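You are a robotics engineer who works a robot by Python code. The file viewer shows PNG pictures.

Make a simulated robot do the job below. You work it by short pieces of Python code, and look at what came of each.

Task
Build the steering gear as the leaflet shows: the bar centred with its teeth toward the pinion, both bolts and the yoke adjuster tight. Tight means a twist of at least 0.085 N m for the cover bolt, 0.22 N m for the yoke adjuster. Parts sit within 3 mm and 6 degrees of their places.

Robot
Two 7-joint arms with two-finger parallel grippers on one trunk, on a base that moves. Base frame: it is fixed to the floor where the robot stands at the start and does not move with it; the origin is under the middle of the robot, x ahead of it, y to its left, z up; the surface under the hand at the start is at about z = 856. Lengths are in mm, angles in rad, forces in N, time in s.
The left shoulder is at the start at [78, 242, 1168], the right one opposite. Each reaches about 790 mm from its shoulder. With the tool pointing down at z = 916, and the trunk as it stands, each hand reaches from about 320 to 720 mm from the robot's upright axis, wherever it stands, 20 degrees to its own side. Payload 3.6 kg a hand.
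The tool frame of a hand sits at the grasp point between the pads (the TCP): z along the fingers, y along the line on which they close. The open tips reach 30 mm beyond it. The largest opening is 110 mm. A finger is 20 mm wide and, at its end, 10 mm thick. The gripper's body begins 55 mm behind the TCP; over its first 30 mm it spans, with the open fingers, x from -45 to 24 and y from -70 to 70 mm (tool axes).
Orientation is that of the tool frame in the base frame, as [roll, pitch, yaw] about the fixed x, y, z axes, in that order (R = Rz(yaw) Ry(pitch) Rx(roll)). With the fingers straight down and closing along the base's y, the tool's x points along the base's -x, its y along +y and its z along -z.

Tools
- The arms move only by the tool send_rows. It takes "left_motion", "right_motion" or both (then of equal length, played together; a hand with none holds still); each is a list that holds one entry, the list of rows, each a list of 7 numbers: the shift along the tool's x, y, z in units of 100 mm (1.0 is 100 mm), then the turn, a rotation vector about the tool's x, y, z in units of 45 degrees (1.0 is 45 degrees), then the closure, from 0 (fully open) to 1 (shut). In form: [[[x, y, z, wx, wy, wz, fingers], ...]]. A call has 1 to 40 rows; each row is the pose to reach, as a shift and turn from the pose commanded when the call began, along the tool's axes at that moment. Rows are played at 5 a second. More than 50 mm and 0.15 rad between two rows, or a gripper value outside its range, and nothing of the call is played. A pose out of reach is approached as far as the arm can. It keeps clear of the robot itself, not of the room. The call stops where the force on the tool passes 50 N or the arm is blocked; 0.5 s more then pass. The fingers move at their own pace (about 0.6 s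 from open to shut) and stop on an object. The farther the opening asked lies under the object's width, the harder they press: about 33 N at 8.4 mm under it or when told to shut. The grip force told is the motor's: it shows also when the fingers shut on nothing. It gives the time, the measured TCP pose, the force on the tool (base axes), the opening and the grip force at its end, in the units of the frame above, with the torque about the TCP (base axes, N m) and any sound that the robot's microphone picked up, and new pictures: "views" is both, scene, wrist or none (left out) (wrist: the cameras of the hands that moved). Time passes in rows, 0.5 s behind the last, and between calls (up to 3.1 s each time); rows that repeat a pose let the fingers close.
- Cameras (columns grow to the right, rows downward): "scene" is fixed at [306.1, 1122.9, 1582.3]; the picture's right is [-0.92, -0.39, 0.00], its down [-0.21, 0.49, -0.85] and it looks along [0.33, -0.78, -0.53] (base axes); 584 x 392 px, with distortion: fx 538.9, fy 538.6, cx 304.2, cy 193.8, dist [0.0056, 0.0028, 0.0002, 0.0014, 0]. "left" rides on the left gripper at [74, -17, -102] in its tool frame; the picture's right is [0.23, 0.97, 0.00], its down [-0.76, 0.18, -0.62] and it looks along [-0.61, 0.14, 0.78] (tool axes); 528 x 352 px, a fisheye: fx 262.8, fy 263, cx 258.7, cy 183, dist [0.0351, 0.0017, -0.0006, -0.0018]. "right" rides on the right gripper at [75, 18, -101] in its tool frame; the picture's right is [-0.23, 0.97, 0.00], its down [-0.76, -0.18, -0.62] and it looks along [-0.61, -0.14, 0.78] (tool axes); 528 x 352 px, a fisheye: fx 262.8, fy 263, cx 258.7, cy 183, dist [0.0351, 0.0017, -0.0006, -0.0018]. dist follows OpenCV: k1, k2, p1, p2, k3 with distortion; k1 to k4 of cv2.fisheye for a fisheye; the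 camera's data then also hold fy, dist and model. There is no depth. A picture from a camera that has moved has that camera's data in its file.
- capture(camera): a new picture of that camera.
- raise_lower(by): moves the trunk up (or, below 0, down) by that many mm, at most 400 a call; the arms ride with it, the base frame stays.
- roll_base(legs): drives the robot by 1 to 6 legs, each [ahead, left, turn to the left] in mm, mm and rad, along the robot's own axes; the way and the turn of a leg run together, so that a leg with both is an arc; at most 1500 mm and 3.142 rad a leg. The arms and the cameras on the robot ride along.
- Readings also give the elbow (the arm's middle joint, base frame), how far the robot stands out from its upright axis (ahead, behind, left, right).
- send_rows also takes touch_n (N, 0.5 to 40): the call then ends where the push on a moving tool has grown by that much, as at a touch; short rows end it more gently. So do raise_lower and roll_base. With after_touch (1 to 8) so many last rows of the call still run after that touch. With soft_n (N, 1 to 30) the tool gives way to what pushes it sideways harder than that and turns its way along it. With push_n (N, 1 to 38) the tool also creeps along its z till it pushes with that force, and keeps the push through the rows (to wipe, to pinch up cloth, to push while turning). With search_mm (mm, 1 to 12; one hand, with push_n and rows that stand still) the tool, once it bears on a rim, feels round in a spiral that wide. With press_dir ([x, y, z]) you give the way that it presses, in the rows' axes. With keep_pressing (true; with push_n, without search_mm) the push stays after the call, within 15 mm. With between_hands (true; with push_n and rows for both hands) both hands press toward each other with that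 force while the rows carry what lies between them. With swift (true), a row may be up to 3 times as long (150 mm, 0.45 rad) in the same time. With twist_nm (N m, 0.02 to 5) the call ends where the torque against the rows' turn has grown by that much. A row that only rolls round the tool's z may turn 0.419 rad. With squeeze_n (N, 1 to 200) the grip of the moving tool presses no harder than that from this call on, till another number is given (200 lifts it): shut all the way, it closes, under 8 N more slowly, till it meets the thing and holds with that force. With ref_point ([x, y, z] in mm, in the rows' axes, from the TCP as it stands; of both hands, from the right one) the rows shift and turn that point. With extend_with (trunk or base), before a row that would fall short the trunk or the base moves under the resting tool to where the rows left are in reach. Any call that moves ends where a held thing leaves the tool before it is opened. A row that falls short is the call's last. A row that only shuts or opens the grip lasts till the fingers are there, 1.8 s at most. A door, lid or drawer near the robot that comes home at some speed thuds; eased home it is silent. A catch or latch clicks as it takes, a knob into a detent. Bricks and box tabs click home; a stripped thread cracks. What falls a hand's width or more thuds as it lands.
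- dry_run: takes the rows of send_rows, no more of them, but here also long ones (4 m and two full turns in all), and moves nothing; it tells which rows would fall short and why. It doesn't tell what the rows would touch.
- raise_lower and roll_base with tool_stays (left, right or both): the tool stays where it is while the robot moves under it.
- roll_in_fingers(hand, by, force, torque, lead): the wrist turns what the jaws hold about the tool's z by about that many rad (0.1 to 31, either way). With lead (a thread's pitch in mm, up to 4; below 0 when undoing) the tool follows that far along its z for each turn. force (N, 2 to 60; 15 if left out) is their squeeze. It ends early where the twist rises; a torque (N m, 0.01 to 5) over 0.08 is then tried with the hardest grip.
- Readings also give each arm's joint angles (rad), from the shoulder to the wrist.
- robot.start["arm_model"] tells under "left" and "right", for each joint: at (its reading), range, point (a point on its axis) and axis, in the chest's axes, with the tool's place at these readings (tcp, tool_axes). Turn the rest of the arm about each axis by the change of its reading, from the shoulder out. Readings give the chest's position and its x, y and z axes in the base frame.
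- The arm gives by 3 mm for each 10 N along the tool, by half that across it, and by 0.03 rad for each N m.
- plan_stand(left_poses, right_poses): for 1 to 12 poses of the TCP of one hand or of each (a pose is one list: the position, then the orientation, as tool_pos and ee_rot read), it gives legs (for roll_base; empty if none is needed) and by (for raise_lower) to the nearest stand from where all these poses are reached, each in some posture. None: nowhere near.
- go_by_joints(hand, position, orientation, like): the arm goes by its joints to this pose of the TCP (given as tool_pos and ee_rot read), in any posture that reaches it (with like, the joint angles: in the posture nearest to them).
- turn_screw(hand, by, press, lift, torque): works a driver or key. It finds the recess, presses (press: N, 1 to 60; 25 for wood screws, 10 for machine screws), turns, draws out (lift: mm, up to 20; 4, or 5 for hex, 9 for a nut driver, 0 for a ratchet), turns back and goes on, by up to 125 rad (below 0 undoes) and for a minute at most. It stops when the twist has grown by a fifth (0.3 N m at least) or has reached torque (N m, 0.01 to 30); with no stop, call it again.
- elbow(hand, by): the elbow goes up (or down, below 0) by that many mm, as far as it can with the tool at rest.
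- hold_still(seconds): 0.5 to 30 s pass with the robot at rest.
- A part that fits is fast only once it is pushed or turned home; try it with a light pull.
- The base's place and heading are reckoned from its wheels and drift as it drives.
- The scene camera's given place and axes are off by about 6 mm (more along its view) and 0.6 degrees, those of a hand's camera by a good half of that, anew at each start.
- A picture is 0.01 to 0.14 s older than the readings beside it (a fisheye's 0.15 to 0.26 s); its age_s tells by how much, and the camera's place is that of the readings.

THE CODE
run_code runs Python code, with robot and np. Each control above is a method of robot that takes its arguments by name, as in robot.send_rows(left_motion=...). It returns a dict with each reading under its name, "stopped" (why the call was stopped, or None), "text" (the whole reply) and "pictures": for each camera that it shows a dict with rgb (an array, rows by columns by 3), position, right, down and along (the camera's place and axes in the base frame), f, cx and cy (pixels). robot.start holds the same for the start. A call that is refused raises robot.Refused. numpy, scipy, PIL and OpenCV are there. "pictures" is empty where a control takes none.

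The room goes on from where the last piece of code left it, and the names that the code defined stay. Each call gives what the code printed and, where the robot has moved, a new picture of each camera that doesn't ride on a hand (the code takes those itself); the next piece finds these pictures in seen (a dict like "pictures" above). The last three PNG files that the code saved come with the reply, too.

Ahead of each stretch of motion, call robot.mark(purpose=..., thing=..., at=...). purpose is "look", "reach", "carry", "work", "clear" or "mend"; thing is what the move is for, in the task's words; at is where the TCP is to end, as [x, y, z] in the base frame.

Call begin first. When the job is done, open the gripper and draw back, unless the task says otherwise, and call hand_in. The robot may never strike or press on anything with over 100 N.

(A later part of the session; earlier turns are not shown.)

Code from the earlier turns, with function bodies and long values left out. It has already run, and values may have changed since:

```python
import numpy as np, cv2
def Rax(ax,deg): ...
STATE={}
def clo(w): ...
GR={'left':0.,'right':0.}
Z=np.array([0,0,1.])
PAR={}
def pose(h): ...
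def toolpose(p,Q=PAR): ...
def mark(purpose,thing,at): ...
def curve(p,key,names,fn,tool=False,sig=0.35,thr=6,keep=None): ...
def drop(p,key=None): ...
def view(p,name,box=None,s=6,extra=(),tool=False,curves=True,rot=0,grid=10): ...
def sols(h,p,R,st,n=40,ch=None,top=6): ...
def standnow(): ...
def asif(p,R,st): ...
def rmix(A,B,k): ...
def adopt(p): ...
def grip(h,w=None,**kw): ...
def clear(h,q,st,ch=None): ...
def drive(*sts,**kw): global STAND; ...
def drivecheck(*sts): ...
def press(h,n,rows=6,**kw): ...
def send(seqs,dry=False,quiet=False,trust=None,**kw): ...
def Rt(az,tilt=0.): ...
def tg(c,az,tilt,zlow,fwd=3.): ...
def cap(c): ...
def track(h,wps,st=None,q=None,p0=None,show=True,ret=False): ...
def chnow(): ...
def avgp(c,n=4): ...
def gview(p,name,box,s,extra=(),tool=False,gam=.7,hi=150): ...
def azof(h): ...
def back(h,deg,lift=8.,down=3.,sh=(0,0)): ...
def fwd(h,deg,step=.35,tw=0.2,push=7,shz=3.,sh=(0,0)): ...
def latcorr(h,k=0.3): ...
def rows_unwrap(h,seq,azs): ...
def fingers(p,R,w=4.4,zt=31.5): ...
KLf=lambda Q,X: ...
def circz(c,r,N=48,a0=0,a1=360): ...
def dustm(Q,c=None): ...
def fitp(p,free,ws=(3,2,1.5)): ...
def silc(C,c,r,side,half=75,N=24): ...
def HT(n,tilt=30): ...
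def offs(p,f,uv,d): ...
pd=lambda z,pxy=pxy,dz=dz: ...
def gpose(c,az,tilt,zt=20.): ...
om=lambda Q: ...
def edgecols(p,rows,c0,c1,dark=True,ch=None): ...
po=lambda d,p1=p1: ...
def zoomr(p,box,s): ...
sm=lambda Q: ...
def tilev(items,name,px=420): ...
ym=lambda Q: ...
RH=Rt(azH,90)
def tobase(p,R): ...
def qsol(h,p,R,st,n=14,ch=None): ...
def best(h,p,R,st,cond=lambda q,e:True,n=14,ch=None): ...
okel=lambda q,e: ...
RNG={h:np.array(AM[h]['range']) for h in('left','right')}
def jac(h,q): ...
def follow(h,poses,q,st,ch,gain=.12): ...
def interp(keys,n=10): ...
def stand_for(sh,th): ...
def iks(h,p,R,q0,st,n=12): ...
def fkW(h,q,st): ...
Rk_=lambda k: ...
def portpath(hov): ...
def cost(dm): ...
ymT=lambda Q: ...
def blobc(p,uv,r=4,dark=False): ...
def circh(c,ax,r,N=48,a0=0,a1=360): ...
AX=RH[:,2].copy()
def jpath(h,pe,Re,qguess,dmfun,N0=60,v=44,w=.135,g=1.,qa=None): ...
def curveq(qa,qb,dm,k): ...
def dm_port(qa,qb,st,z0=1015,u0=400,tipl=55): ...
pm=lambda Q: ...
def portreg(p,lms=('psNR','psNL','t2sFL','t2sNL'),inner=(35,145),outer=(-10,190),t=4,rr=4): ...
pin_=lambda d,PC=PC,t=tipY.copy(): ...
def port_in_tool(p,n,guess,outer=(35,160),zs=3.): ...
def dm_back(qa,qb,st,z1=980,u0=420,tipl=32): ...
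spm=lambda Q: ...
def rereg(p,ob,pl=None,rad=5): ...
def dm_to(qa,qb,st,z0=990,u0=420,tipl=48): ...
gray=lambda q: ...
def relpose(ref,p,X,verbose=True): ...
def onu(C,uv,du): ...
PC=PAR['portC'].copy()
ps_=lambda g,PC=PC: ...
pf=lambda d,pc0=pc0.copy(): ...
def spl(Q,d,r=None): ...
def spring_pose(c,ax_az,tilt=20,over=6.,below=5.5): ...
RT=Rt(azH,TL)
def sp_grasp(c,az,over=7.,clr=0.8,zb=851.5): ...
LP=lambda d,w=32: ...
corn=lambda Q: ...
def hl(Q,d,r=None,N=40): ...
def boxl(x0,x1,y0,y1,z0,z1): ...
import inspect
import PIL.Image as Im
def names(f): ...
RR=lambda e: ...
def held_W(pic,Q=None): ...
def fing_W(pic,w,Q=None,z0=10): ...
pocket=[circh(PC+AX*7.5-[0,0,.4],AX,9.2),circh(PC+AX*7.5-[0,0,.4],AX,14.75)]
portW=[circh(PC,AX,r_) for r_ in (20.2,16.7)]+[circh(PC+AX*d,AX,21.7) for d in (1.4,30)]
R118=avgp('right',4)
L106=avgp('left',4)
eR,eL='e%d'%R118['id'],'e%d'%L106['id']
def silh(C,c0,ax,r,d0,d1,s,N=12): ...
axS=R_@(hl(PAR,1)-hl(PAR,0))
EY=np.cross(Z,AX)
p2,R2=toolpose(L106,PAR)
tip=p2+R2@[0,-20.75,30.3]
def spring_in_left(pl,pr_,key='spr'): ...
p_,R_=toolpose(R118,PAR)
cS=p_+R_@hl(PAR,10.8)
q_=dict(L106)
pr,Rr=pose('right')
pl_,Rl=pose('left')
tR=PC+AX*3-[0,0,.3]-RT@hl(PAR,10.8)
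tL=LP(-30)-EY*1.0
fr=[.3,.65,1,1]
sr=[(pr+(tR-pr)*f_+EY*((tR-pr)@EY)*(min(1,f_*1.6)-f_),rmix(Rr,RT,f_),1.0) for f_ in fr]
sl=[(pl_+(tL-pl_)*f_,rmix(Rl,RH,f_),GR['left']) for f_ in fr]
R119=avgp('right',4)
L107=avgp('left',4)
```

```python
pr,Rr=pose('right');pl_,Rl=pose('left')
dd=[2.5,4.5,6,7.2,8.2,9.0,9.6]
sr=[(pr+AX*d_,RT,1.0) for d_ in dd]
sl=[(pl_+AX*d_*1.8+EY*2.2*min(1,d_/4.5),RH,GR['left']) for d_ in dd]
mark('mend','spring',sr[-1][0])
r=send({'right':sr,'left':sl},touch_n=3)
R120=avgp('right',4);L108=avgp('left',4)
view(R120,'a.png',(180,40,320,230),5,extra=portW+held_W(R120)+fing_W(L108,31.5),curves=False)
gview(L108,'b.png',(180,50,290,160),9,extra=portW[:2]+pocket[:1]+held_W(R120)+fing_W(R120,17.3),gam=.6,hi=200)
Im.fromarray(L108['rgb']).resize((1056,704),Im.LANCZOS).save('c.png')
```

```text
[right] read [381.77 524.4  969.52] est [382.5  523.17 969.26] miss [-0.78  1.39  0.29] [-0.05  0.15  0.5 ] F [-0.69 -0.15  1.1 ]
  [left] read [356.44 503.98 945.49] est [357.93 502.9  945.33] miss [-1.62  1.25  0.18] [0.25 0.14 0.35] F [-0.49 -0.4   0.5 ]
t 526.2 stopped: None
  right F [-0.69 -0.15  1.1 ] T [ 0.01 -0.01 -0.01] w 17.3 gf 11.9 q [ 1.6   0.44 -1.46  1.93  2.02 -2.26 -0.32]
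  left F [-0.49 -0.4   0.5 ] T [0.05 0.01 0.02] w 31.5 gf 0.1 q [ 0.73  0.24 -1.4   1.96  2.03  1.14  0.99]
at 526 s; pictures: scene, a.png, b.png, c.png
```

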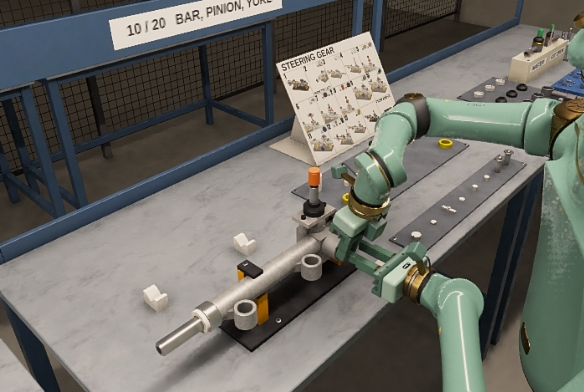

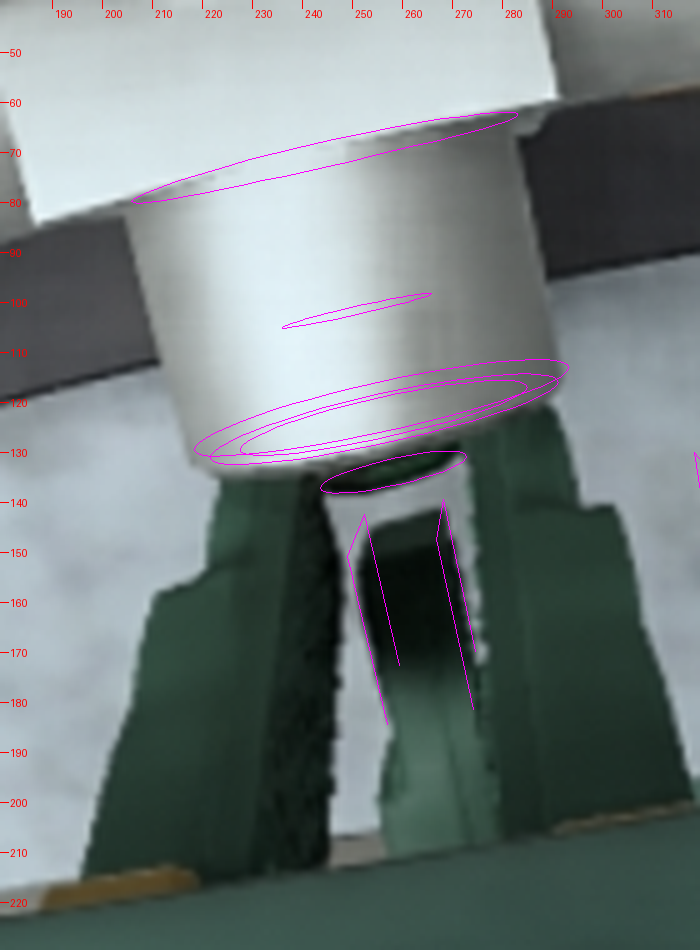

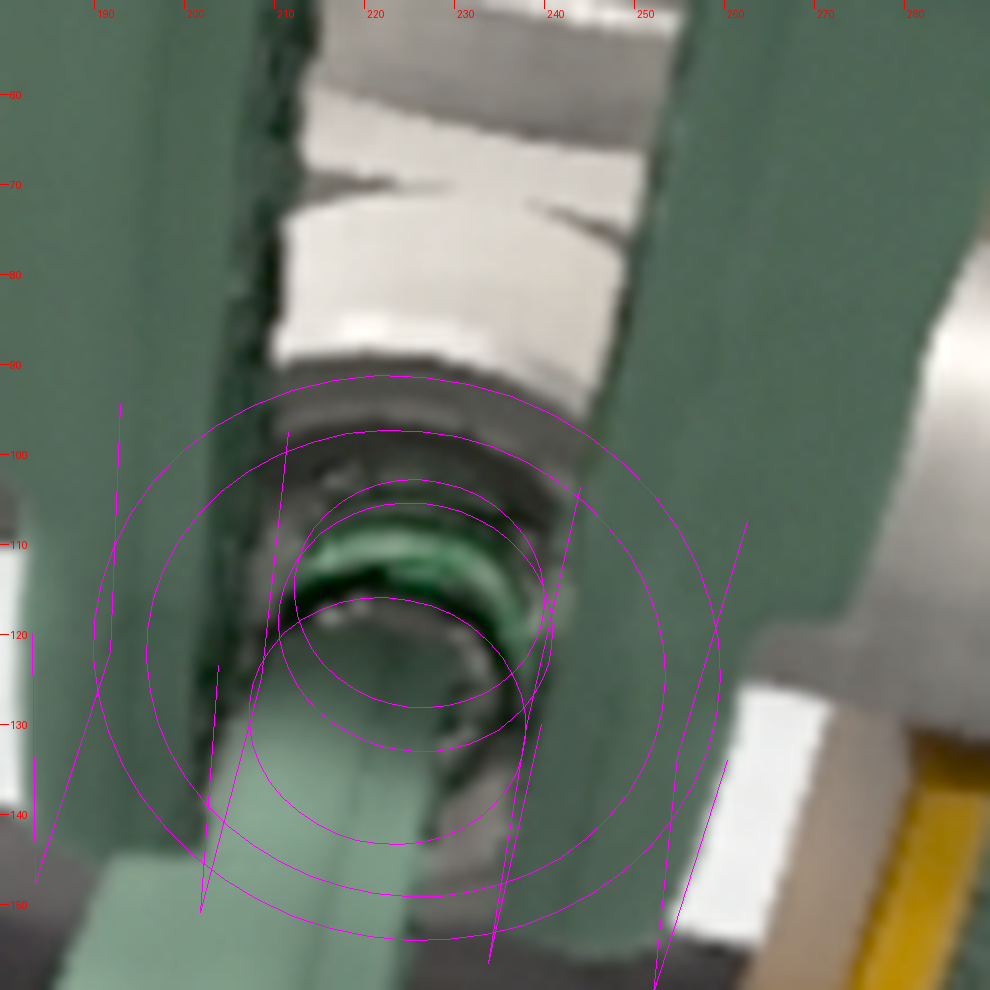

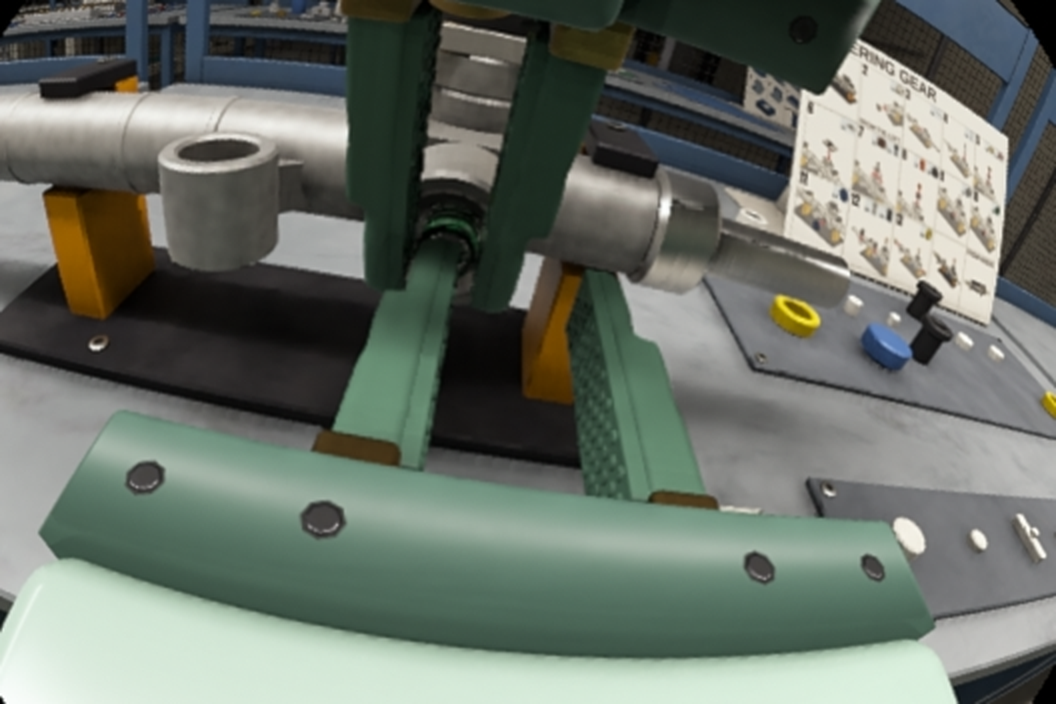

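```python
pr,Rr=pose('right');pl_,Rl=pose('left')
d0=(pl_+Rl@[0,-20.75,30.3]-PC)@AX;print(d0)
dd=[3,5.5,7.5,9.2,10.8,12.3,13.5,14.3]
sl=[(pl_+AX*d_+Z*.8*min(1,d_/5),Rl,GR['left']) for d_ in dd]
sr=[(pr,Rr,1.0)]*len(sl)
mark('mend','spring',sl[-1][0])
r=send({'right':sr,'left':sl},touch_n=15,squeeze_n=3)
R121=avgp('right',4);L109=avgp('left',4)
view(R121,'a.png',(200,90,320,230),7,extra=portW[:1]+held_W(R121)+fing_W(L109,31.5),curves=False)
gview(L109,'b.png',(180,60,290,170),9,gam=.6,hi=200)
```

```text
-13.0787747325795
  (resynced)
  [right] read [382.03 524.29 969.32] est [382.03 524.29 969.32] miss [-0.44  1.14  0.06] [-0.04  0.18  0.46] F [-0.69 -0.15 -0.1 ]
  (resynced)
  [left] read [370.86 503.63 945.69] est [370.86 503.63 945.69] miss [-1.36  0.58 -0.44] [0.09 0.06 0.51] F [-0.68  0.38  0.1 ]
t 528.4 stopped: stopped in row 8 (right hand): the held thing left the tool; the commanded pose is now the measured one
  right F [-0.69 -0.15 -0.1 ] T [ 0.07 -0.05  0.06] w 9.6 gf 14.1 q [ 1.6   0.44 -1.46  1.93  2.02 -2.26 -0.33]
  left F [-0.68  0.38  0.1 ] T [-0.04  0.01  0.  ] w 31.6 gf 0.6 q [ 0.76  0.21 -1.39  1.92  2.05  1.12  1.  ]
at 532 s; pictures: scene, a.png, b.png
```

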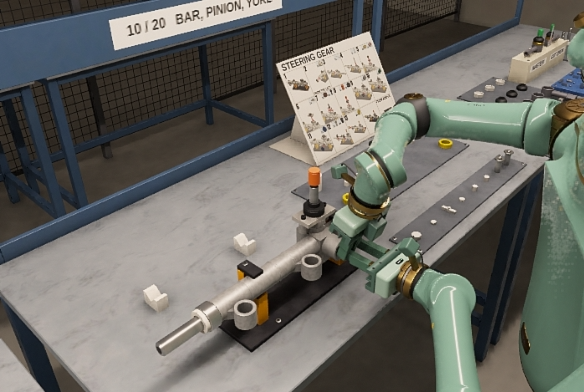

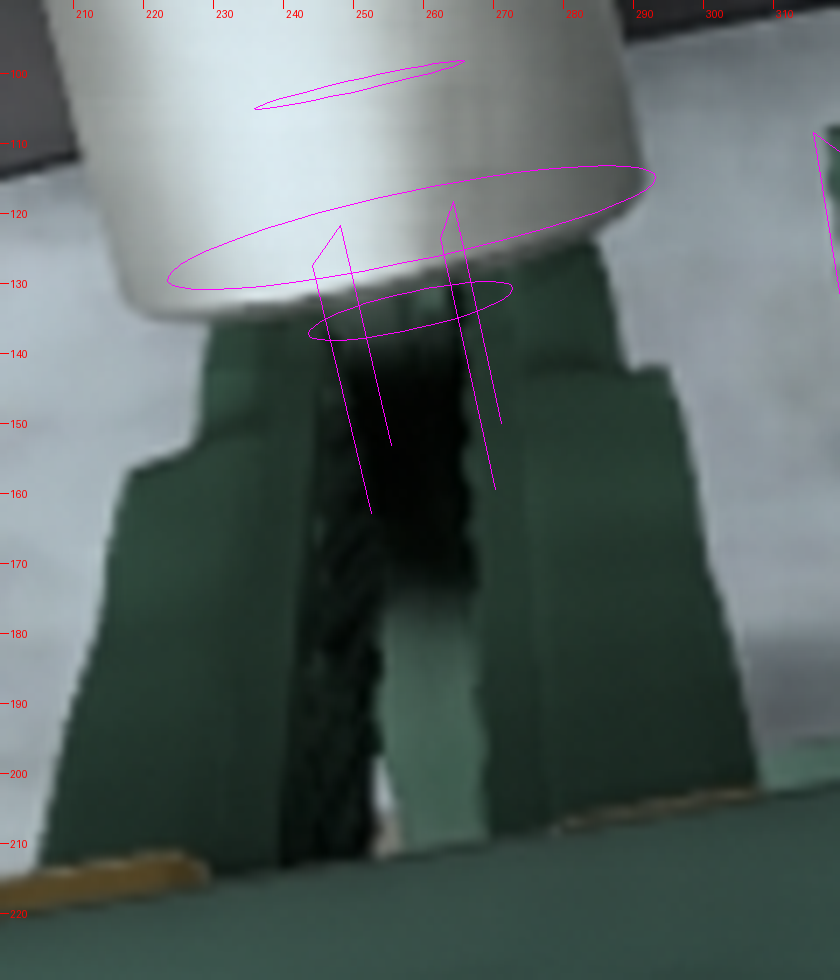

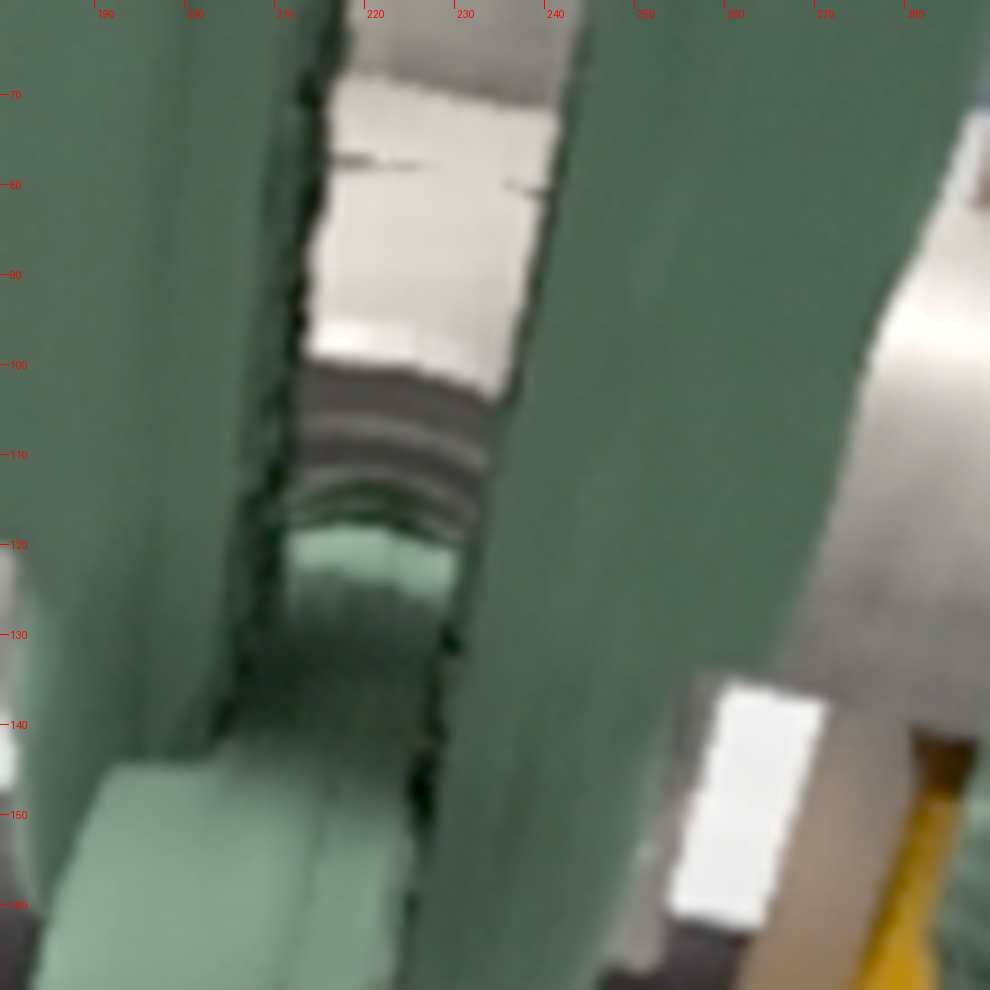

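```python
pr,Rr=pose('right');pl_,Rl=pose('left')
print((pl_+Rl@[0,-20.75,30.3]-PC)@AX)
g30=clo(34)
sr=[(pr,Rr,g30),(pr-AX*1,Rr,g30),(pr-AX*2.5+Z*2,Rr,g30)]+[(pr-AX*3+Z*z_,Rr,g30) for z_ in (6,10.5,15,19.5,24,28.5,33,37.5,42)]
dd=[0,0,1,2,3,4,5,5.8,6.6,7.4,8.2,9]
sl=[(pl_+AX*d_,Rl,GR['left']) for d_ in dd]
mark('work','spring',pl_+AX*5)
r=send({'right':sr,'left':sl},touch_n=6,squeeze_n=200)
R122=avgp('right',4);L110=avgp('left',4)
view(R122,'a.png',(170,70,350,260),5,extra=portW[:1]+fing_W(L110,31.5),curves=False)
gview(L110,'b.png',(170,70,290,190),8,extra=portW[:2]+pocket[:1],gam=.6,hi=200)
```

```text
-0.329380389668905
  [right] read [380.55 525.52 970.23] est [380.43 524.27 970.12] miss [  1.55   1.16 -41.1 ] [ 0.06  0.11 -0.04] F [-3.24  0.38  0.1 ]
  [left] read [370.4  502.37 945.39] est [370.86 503.63 945.69] miss [-9.49 -1.12 -0.3 ] [ 0.16  0.08 -0.  ] F [-0.2  -0.61  1.3 ]
t 532.9 stopped: stopped in row 1 (right hand): the force on the tool changed by as much as was asked; the commanded pose now lies on the row's line, as far along as the tool got
  right F [-3.24  0.38  0.1 ] T [-0.03  0.05 -0.04] w 33.7 gf 0.2 q [ 1.6   0.44 -1.46  1.93  2.02 -2.25 -0.33]
  left F [-0.2  -0.61  1.3 ] T [-0.02  0.03  0.03] w 31.6 gf 0.1 q [ 0.75  0.21 -1.39  1.92  2.05  1.12  1.  ]
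at 533 s; pictures: scene, a.png, b.png
```

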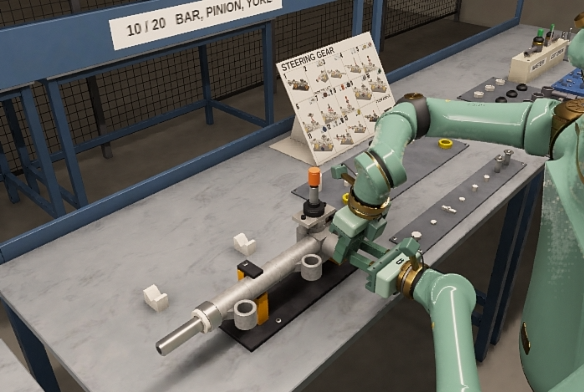

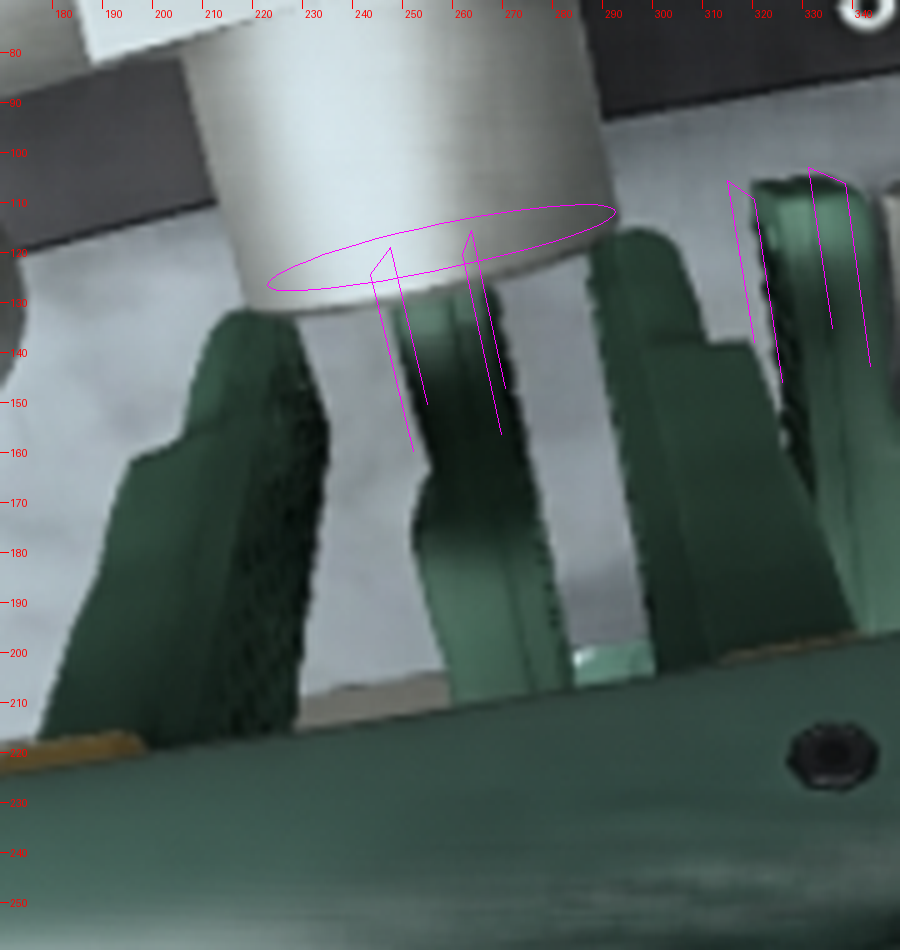

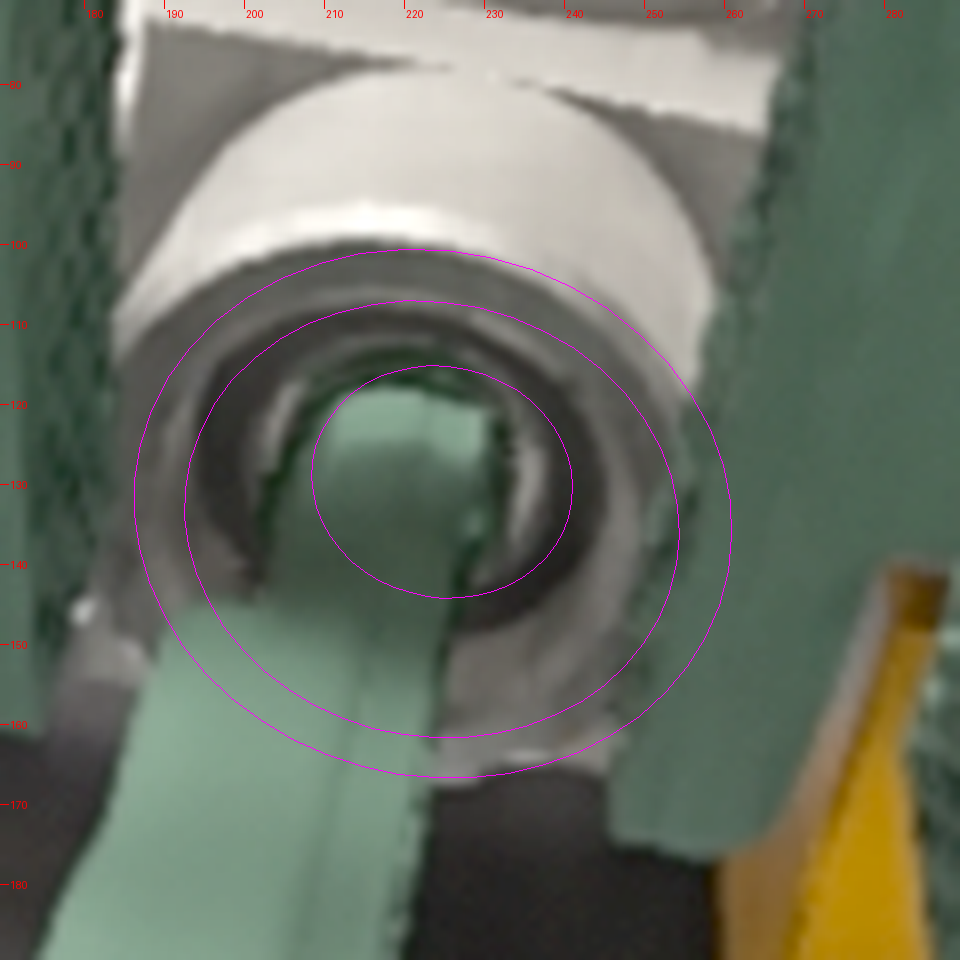

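```python
pr,Rr=pose('right');pl_,Rl=pose('left')
sr=[(pr-AX*2.5,Rr,g30),(pr-AX*4+Z*3,Rr,g30)]+[(pr-AX*4.5+Z*z_,Rr,g30) for z_ in (7.5,12,16.5,21,25.5,30,34.5,39,43.5)]
dd=[.8,1.8,2.8,3.8,4.6,5.4,6.2,7,7.8,8.6,9.4]
sl=[(pl_+AX*d_,Rl,GR['left']) for d_ in dd]
r=send({'right':sr,'left':sl},touch_n=7)
R122=avgp('right',4);L110=avgp('left',4)
view(R122,'a.png',(170,70,350,260),5,extra=portW[:1]+fing_W(L110,31.5),curves=False)
gview(L110,'b.png',(170,70,290,190),8,extra=portW[:2]+pocket[:1],gam=.6,hi=200)
```

```text
[right] read [ 376.23  524.13 1000.42] est [ 375.93  524.21 1000.42] miss [  0.3   -0.11 -13.2 ] [0.   0.06 0.06] F [-0.62 -0.34 -0.7 ]
  [left] read [374.3  502.35 944.59] est [374.29 503.68 945.69] miss [-5.99 -1.24 -1.1 ] [ 0.1  -0.03 -0.  ] F [-2.69  0.91  0.4 ]
t 535.4 stopped: stopped in row 10 (left hand): the force on the tool changed by as much as was asked; the commanded pose now lies on the row's line, as far along as the tool got
  right F [-0.62 -0.34 -0.7 ] T [-0.02 -0.02 -0.01] w 33.7 gf 0.1 q [ 1.7   0.44 -1.47  1.94  2.12 -2.26 -0.3 ]
  left F [-2.69  0.91  0.4 ] T [-0.   -0.05  0.09] w 31.8 gf 0.0 q [ 0.76  0.2  -1.38  1.9   2.06  1.11  1.01]
at 535 s; pictures: scene, a.png, b.png
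```

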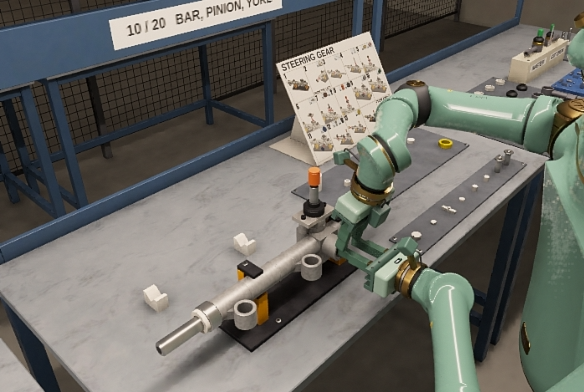

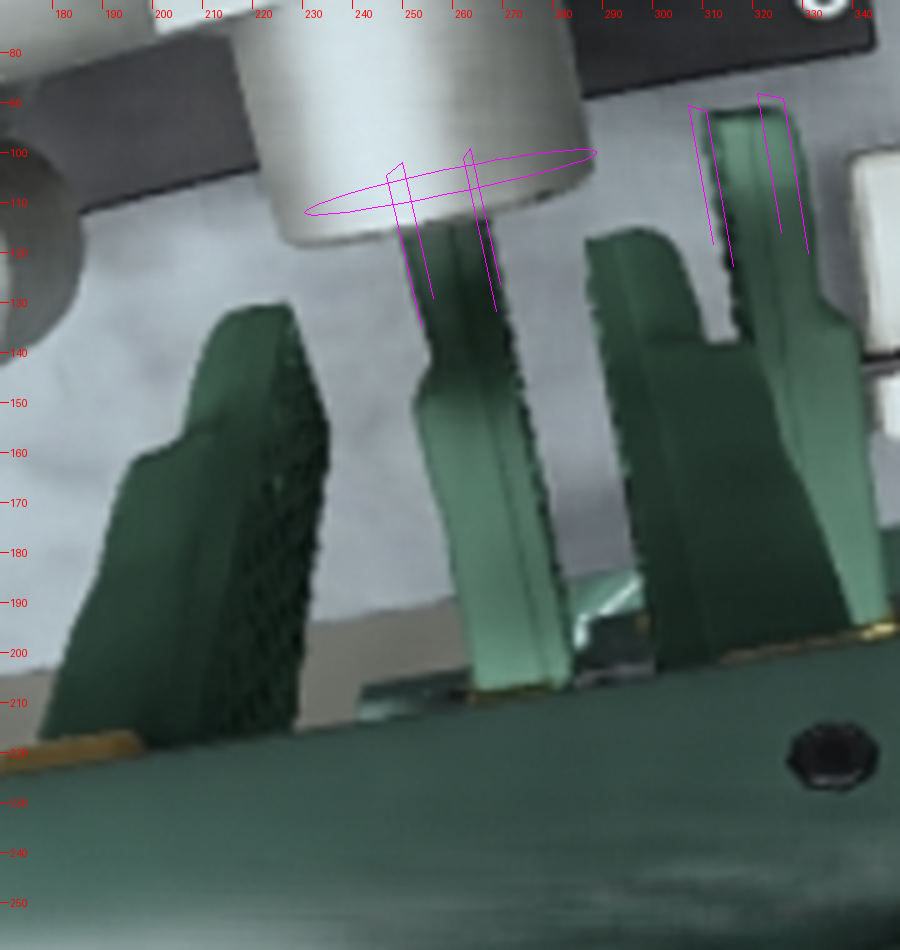

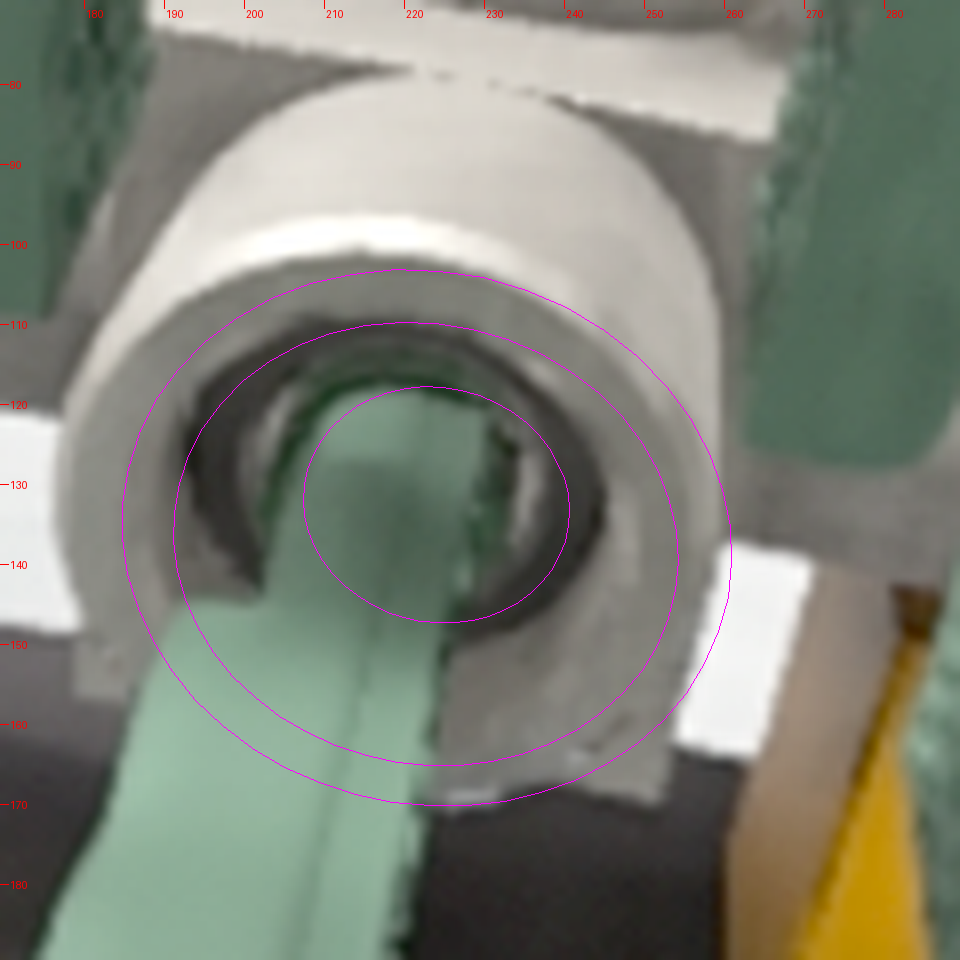

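```python
pl_,Rl=pose('left')
sl=[(pl_+AX*d_,Rl,GR['left']) for d_ in (2,4,5.5,7,8.5,10,11,12)]
r=send({'left':sl},touch_n=16)
print([l for l in r['text'].split('\n') if 'sound' in l or 'heard' in l])
R123=avgp('right',4);L111=avgp('left',4)
Im.fromarray(np.hstack([cv2.resize(q['rgb'][80:170,210:350],None,fx=5,fy=5,interpolation=cv2.INTER_CUBIC) for q in (R122,R123)])).save('a.png')
Im.fromarray(np.hstack([cv2.resize(q['rgb'][80:180,170:280],None,fx=6,fy=6,interpolation=cv2.INTER_CUBIC) for q in (L110,L111)])).save('b.png')
```

```text
[left] read [374.6  502.14 944.79] est [374.58 503.68 945.69] miss [-11.73  -1.36  -0.9 ] [0.19 0.05 0.23] F [-7.04  1.08  0.3 ]
t 537.1 stopped: stopped in row 6 (left hand): the force on the tool changed by as much as was asked; the commanded pose now lies on the row's line, as far along as the tool got
  left F [-7.04  1.08  0.3 ] T [ 0.01 -0.03  0.2 ] w 31.8 gf 0.6 q [ 0.75  0.2  -1.38  1.9   2.05  1.11  1.  ]
[]
at 537 s; pictures: scene, a.png, b.png
```

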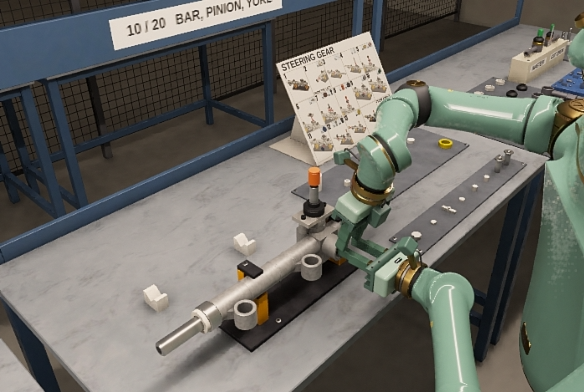

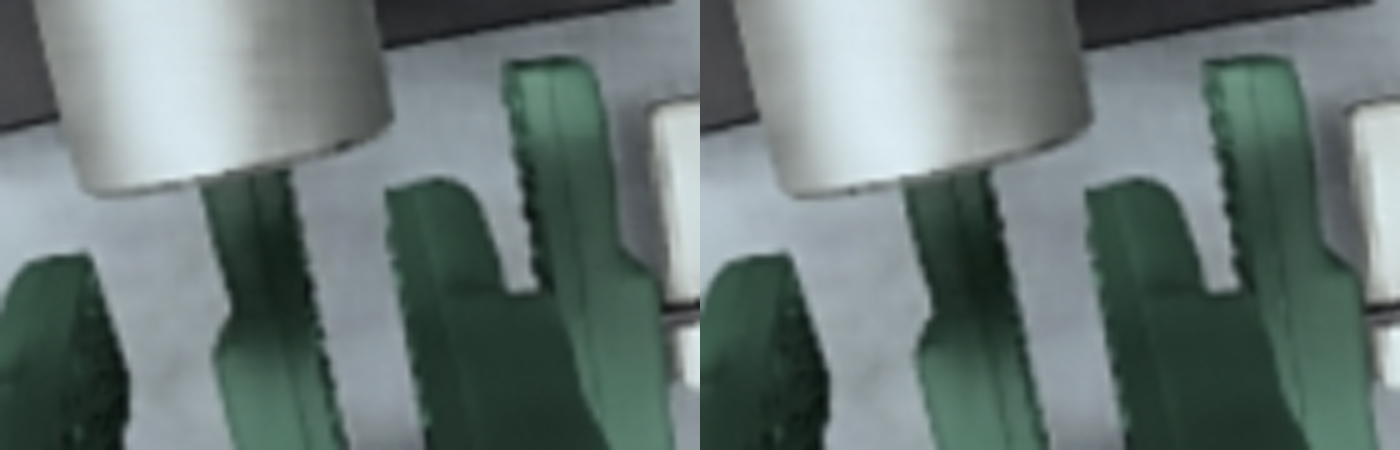

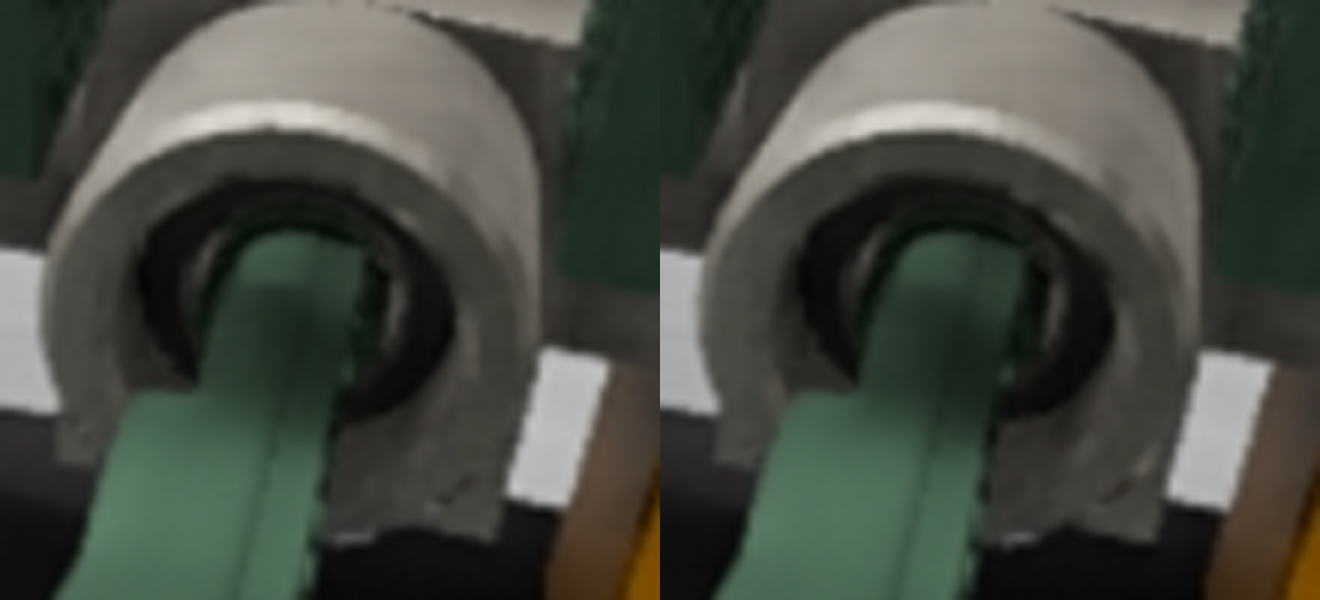

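```python
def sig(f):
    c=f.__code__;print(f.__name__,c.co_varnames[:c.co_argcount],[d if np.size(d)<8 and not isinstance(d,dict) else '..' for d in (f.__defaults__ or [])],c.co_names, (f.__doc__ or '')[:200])
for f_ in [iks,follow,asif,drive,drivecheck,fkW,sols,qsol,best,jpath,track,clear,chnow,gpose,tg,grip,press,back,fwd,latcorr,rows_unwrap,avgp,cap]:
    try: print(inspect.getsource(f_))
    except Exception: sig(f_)
print(RNG if np.size(RNG)<40 else type(RNG))
```

```text
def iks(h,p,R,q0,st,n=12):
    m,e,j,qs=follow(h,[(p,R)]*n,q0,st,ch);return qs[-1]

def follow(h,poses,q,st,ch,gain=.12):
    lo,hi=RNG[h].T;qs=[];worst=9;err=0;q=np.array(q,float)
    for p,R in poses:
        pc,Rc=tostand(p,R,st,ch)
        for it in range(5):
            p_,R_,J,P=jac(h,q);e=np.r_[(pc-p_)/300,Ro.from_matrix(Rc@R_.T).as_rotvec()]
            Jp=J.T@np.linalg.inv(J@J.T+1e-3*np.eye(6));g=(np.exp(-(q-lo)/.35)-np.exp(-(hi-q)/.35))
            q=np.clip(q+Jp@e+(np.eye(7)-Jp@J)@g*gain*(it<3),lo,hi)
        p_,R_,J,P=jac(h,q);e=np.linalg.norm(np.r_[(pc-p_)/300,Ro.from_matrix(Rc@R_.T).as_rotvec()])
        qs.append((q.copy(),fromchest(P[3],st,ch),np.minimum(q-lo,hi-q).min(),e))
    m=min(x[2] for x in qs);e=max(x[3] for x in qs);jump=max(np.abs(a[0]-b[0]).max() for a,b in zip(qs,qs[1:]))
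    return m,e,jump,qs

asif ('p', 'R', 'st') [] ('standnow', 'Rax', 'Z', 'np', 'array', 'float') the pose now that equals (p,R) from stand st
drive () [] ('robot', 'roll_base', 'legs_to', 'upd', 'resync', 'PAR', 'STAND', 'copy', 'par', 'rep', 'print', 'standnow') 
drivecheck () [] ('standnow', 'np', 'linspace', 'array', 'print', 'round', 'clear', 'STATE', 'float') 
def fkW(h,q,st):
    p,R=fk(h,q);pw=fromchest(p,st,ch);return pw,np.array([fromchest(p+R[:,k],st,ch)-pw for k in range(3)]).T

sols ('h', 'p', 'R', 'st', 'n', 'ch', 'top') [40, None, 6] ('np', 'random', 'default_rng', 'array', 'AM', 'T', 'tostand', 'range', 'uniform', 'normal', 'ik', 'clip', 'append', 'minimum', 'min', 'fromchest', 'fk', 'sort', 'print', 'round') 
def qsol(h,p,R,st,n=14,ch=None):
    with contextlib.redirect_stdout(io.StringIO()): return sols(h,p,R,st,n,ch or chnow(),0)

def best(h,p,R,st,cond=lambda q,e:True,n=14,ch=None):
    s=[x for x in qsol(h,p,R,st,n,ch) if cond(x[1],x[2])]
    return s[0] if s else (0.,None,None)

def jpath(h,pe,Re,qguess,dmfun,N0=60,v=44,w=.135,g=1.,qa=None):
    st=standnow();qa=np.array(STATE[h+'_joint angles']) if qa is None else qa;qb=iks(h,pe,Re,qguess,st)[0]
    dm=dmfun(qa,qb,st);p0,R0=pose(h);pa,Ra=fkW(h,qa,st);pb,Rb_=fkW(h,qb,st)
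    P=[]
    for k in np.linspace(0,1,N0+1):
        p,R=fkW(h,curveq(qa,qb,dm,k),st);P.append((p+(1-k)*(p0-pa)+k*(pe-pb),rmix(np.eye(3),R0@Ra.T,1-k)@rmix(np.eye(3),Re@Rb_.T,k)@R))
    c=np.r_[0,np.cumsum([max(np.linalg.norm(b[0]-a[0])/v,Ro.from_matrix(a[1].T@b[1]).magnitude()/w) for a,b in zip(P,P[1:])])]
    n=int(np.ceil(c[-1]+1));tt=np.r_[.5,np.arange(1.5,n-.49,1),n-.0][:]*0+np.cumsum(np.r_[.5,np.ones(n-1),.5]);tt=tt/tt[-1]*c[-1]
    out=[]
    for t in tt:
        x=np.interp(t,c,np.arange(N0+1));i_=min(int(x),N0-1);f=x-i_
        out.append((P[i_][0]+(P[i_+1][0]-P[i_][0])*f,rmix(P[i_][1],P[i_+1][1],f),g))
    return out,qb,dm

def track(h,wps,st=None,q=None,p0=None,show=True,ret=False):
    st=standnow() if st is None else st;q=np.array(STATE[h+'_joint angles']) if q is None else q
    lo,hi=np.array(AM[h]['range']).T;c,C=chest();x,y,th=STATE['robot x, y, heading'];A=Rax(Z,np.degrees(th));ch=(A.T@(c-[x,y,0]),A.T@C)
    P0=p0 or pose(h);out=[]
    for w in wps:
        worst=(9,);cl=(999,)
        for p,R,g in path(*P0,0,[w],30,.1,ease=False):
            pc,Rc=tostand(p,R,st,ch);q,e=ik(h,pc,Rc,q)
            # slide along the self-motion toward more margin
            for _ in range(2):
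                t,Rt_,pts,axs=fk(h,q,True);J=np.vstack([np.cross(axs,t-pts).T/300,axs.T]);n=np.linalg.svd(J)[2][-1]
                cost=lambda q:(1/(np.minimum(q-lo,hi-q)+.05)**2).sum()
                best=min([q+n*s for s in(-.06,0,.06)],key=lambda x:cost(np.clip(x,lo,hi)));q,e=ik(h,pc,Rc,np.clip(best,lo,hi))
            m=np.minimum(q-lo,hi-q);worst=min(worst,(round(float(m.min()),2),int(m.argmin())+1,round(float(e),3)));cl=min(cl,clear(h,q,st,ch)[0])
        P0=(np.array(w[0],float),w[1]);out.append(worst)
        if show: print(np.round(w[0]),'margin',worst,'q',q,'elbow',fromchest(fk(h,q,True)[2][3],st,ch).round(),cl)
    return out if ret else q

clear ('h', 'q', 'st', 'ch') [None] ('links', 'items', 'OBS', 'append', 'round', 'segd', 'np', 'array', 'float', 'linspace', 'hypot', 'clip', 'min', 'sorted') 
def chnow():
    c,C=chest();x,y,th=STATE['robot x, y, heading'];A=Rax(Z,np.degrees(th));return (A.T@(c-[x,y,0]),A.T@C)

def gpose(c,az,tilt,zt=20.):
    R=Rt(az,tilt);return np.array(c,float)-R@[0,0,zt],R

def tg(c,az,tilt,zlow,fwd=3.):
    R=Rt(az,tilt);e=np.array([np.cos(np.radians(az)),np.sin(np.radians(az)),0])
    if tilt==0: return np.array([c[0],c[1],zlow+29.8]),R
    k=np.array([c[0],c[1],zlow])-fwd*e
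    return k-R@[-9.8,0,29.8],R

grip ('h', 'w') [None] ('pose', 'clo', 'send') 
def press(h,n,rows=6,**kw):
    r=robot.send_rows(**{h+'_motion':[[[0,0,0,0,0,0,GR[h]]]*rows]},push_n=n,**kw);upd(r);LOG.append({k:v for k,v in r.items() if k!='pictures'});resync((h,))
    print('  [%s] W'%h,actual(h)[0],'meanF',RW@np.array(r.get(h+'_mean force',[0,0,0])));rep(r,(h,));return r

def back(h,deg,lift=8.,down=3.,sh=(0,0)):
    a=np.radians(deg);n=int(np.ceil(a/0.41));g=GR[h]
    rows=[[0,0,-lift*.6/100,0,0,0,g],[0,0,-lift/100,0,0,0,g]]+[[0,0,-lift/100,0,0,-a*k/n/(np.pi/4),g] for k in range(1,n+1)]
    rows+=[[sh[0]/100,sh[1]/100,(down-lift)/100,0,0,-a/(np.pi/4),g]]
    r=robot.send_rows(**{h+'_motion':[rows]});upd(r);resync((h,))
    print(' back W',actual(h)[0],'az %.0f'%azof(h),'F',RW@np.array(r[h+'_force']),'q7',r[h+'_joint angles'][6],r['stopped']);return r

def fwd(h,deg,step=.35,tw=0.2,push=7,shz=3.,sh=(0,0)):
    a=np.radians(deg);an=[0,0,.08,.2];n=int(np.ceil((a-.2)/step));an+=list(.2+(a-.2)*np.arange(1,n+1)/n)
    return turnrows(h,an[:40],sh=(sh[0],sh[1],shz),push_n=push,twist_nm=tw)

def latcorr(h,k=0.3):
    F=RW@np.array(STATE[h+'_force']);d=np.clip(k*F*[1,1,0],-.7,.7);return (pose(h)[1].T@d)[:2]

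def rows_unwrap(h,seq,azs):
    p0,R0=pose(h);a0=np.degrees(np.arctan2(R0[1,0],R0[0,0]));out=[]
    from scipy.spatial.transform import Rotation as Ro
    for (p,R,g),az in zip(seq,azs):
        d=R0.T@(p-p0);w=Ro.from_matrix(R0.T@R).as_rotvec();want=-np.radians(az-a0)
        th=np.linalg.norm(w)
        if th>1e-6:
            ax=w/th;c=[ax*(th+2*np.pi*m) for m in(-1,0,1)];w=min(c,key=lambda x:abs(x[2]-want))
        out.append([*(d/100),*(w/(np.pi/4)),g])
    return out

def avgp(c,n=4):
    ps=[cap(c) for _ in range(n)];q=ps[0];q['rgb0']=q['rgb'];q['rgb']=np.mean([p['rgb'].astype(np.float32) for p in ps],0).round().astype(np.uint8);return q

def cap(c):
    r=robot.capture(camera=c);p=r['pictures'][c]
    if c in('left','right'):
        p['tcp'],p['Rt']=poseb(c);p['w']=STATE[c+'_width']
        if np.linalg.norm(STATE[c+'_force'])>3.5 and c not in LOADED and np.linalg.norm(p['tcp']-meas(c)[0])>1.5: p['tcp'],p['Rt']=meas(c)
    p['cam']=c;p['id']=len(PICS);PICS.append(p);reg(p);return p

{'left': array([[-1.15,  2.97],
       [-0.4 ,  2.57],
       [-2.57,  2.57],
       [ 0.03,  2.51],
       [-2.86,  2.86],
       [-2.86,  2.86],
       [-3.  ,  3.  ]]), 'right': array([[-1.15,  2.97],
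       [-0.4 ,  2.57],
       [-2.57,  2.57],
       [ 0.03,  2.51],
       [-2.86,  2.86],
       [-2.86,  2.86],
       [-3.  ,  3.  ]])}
at 537 s; pictures: none, as the robot has not moved
```

```python
stQ=standnow();qL=np.array(STATE['left_joint angles']);print(stQ,qL,chnow())
pl_,Rl=pose('left')
pBack=pl_-AX*70+Z*20
qb1=track('left',[(pBack,RH,0)])
def moved(p,R,st0,st1):
    A_=Rax(Z,st1[2]-st0[2]);return A_@(np.array(p)-[st0[0],st0[1],0])+[st1[0],st1[1],0],A_@R
blue=np.array([564.1,177.6,875.])
for st_ in ([-68,343,-20],[-68,343,-30],[-50,320,-20],[-45,300,-10]):
  for az_ in (-60,-30):
    p1,R1=moved(pBack,RH,stQ,st_)
    print(st_,az_,p1.round())
    track('left',[(blue+[-40,0,110],Rt(az_,10),0),(blue+[0,0,18],Rt(az_,0),0)],st=np.array(st_,float),q=qb1,p0=(p1,R1))
```

```text
[-67.81 343.29  33.73] [ 0.75  0.2  -1.38  1.9   2.05  1.11  1.  ] (array([  60.64,   -1.82, 1166.1 ]), array([[ 0.99, -0.  ,  0.17],
       [ 0.  ,  1.  ,  0.  ],
       [-0.17, -0.  ,  0.99]]))
[305. 503. 966.] margin (0.33, 4, 0.0) q [ 0.7   0.32 -1.44  2.18  1.99  1.27  0.87] elbow [-43. 735. 903.] (67, 'wrist', 'bench')
[-68, 343, -20] -60 [281. 137. 966.]
[524. 178. 985.] margin (0.03, 5, 0.0) q [ 1.24 -0.1  -0.47  1.14  2.56  2.58 -1.17] elbow [ 341.  402. 1040.] (-1, 'upper', 'port')
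[564. 178. 893.] margin (0.11, 2, 0.004) q [ 1.49 -0.29 -0.13  0.22  2.6   1.88 -0.99] elbow [ 335.  353. 1118.] (79, 'palm', 'bench')
[-68, 343, -20] -30 [281. 137. 966.]
[524. 178. 985.] margin (0.13, 5, 0.0) q [ 1.25 -0.1  -0.54  1.15  2.52  2.59 -0.63] elbow [ 341.  402. 1042.] (5, 'upper', 'bench')
[564. 178. 893.] margin (0.11, 2, 0.004) q [ 1.49 -0.29 -0.13  0.22  2.6   1.88 -0.47] elbow [ 335.  353. 1117.] (79, 'palm', 'bench')
[-68, 343, -30] -60 [240.  80. 966.]
[524. 178. 985.] margin (0.01, 5, 0.0) q [ 1.18  0.23 -0.55  1.42  2.7   2.71 -1.07] elbow [ 386.  423. 1023.] (-31, 'upper', 'port')
[564. 178. 893.] margin (0.19, 6, 0.0) q [ 1.15 -0.03 -0.22  0.95  2.36  2.47 -1.28] elbow [ 351.  361. 1013.] (29, 'upper', 'tube')
[-68, 343, -30] -30 [240.  80. 966.]
[524. 178. 985.] margin (0.09, 5, 0.0) q [ 1.21  0.24 -0.63  1.43  2.67  2.72 -0.53] elbow [ 390.  423. 1029.] (-12, 'upper', 'port')
[564. 178. 893.] margin (0.18, 6, 0.0) q [ 1.15 -0.01 -0.26  0.95  2.4   2.46 -0.73] elbow [ 354.  364. 1014.] (31, 'upper', 'tube')
[-50, 320, -20] -60 [299. 114. 966.]
[524. 178. 985.] margin (0.02, 5, 0.0) q [ 1.21  0.02 -0.58  1.33  2.63  2.69 -1.14] elbow [ 368.  414. 1026.] (-21, 'upper', 'port')
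[564. 178. 893.] margin (0.22, 6, 0.0) q [ 1.22 -0.17 -0.36  0.79  2.52  2.32 -1.17] elbow [ 348.  364. 1035.] (48, 'upper', 'bar')
[-50, 320, -20] -30 [299. 114. 966.]
[524. 178. 985.] margin (0.12, 5, 0.0) q [ 1.24  0.04 -0.67  1.34  2.64  2.68 -0.56] elbow [ 373.  416. 1033.] (-5, 'upper', 'port')
[564. 178. 893.] margin (0.22, 2, 0.0) q [ 1.22 -0.18 -0.33  0.79  2.49  2.32 -0.66] elbow [ 346.  362. 1035.] (48, 'upper', 'bar')
[-45, 300, -10] -60 [334. 158. 966.]
[524. 178. 985.] margin (0.03, 5, 0.0) q [ 1.24 -0.21 -0.54  1.14  2.58  2.58 -1.2 ] elbow [ 334.  396. 1040.] (9, 'upper', 'bench')
[564. 178. 893.] margin (0.0, 5, 0.017) q [ 1.48 -0.39 -0.43  0.23  2.86  1.88 -1.  ] elbow [ 329.  345. 1116.] (79, 'palm', 'bench')
[-45, 300, -10] -30 [334. 158. 966.]
[524. 178. 985.] margin (0.15, 5, 0.0) q [ 1.25 -0.2  -0.62  1.16  2.56  2.58 -0.65] elbow [ 335.  397. 1042.] (11, 'upper', 'bench')
[564. 178. 893.] margin (0.0, 5, 0.016) q [ 1.48 -0.39 -0.43  0.23  2.86  1.88 -0.47] elbow [ 329.  345. 1116.] (79, 'palm', 'bench')
at 537 s; pictures: none, as the robot has not moved
```

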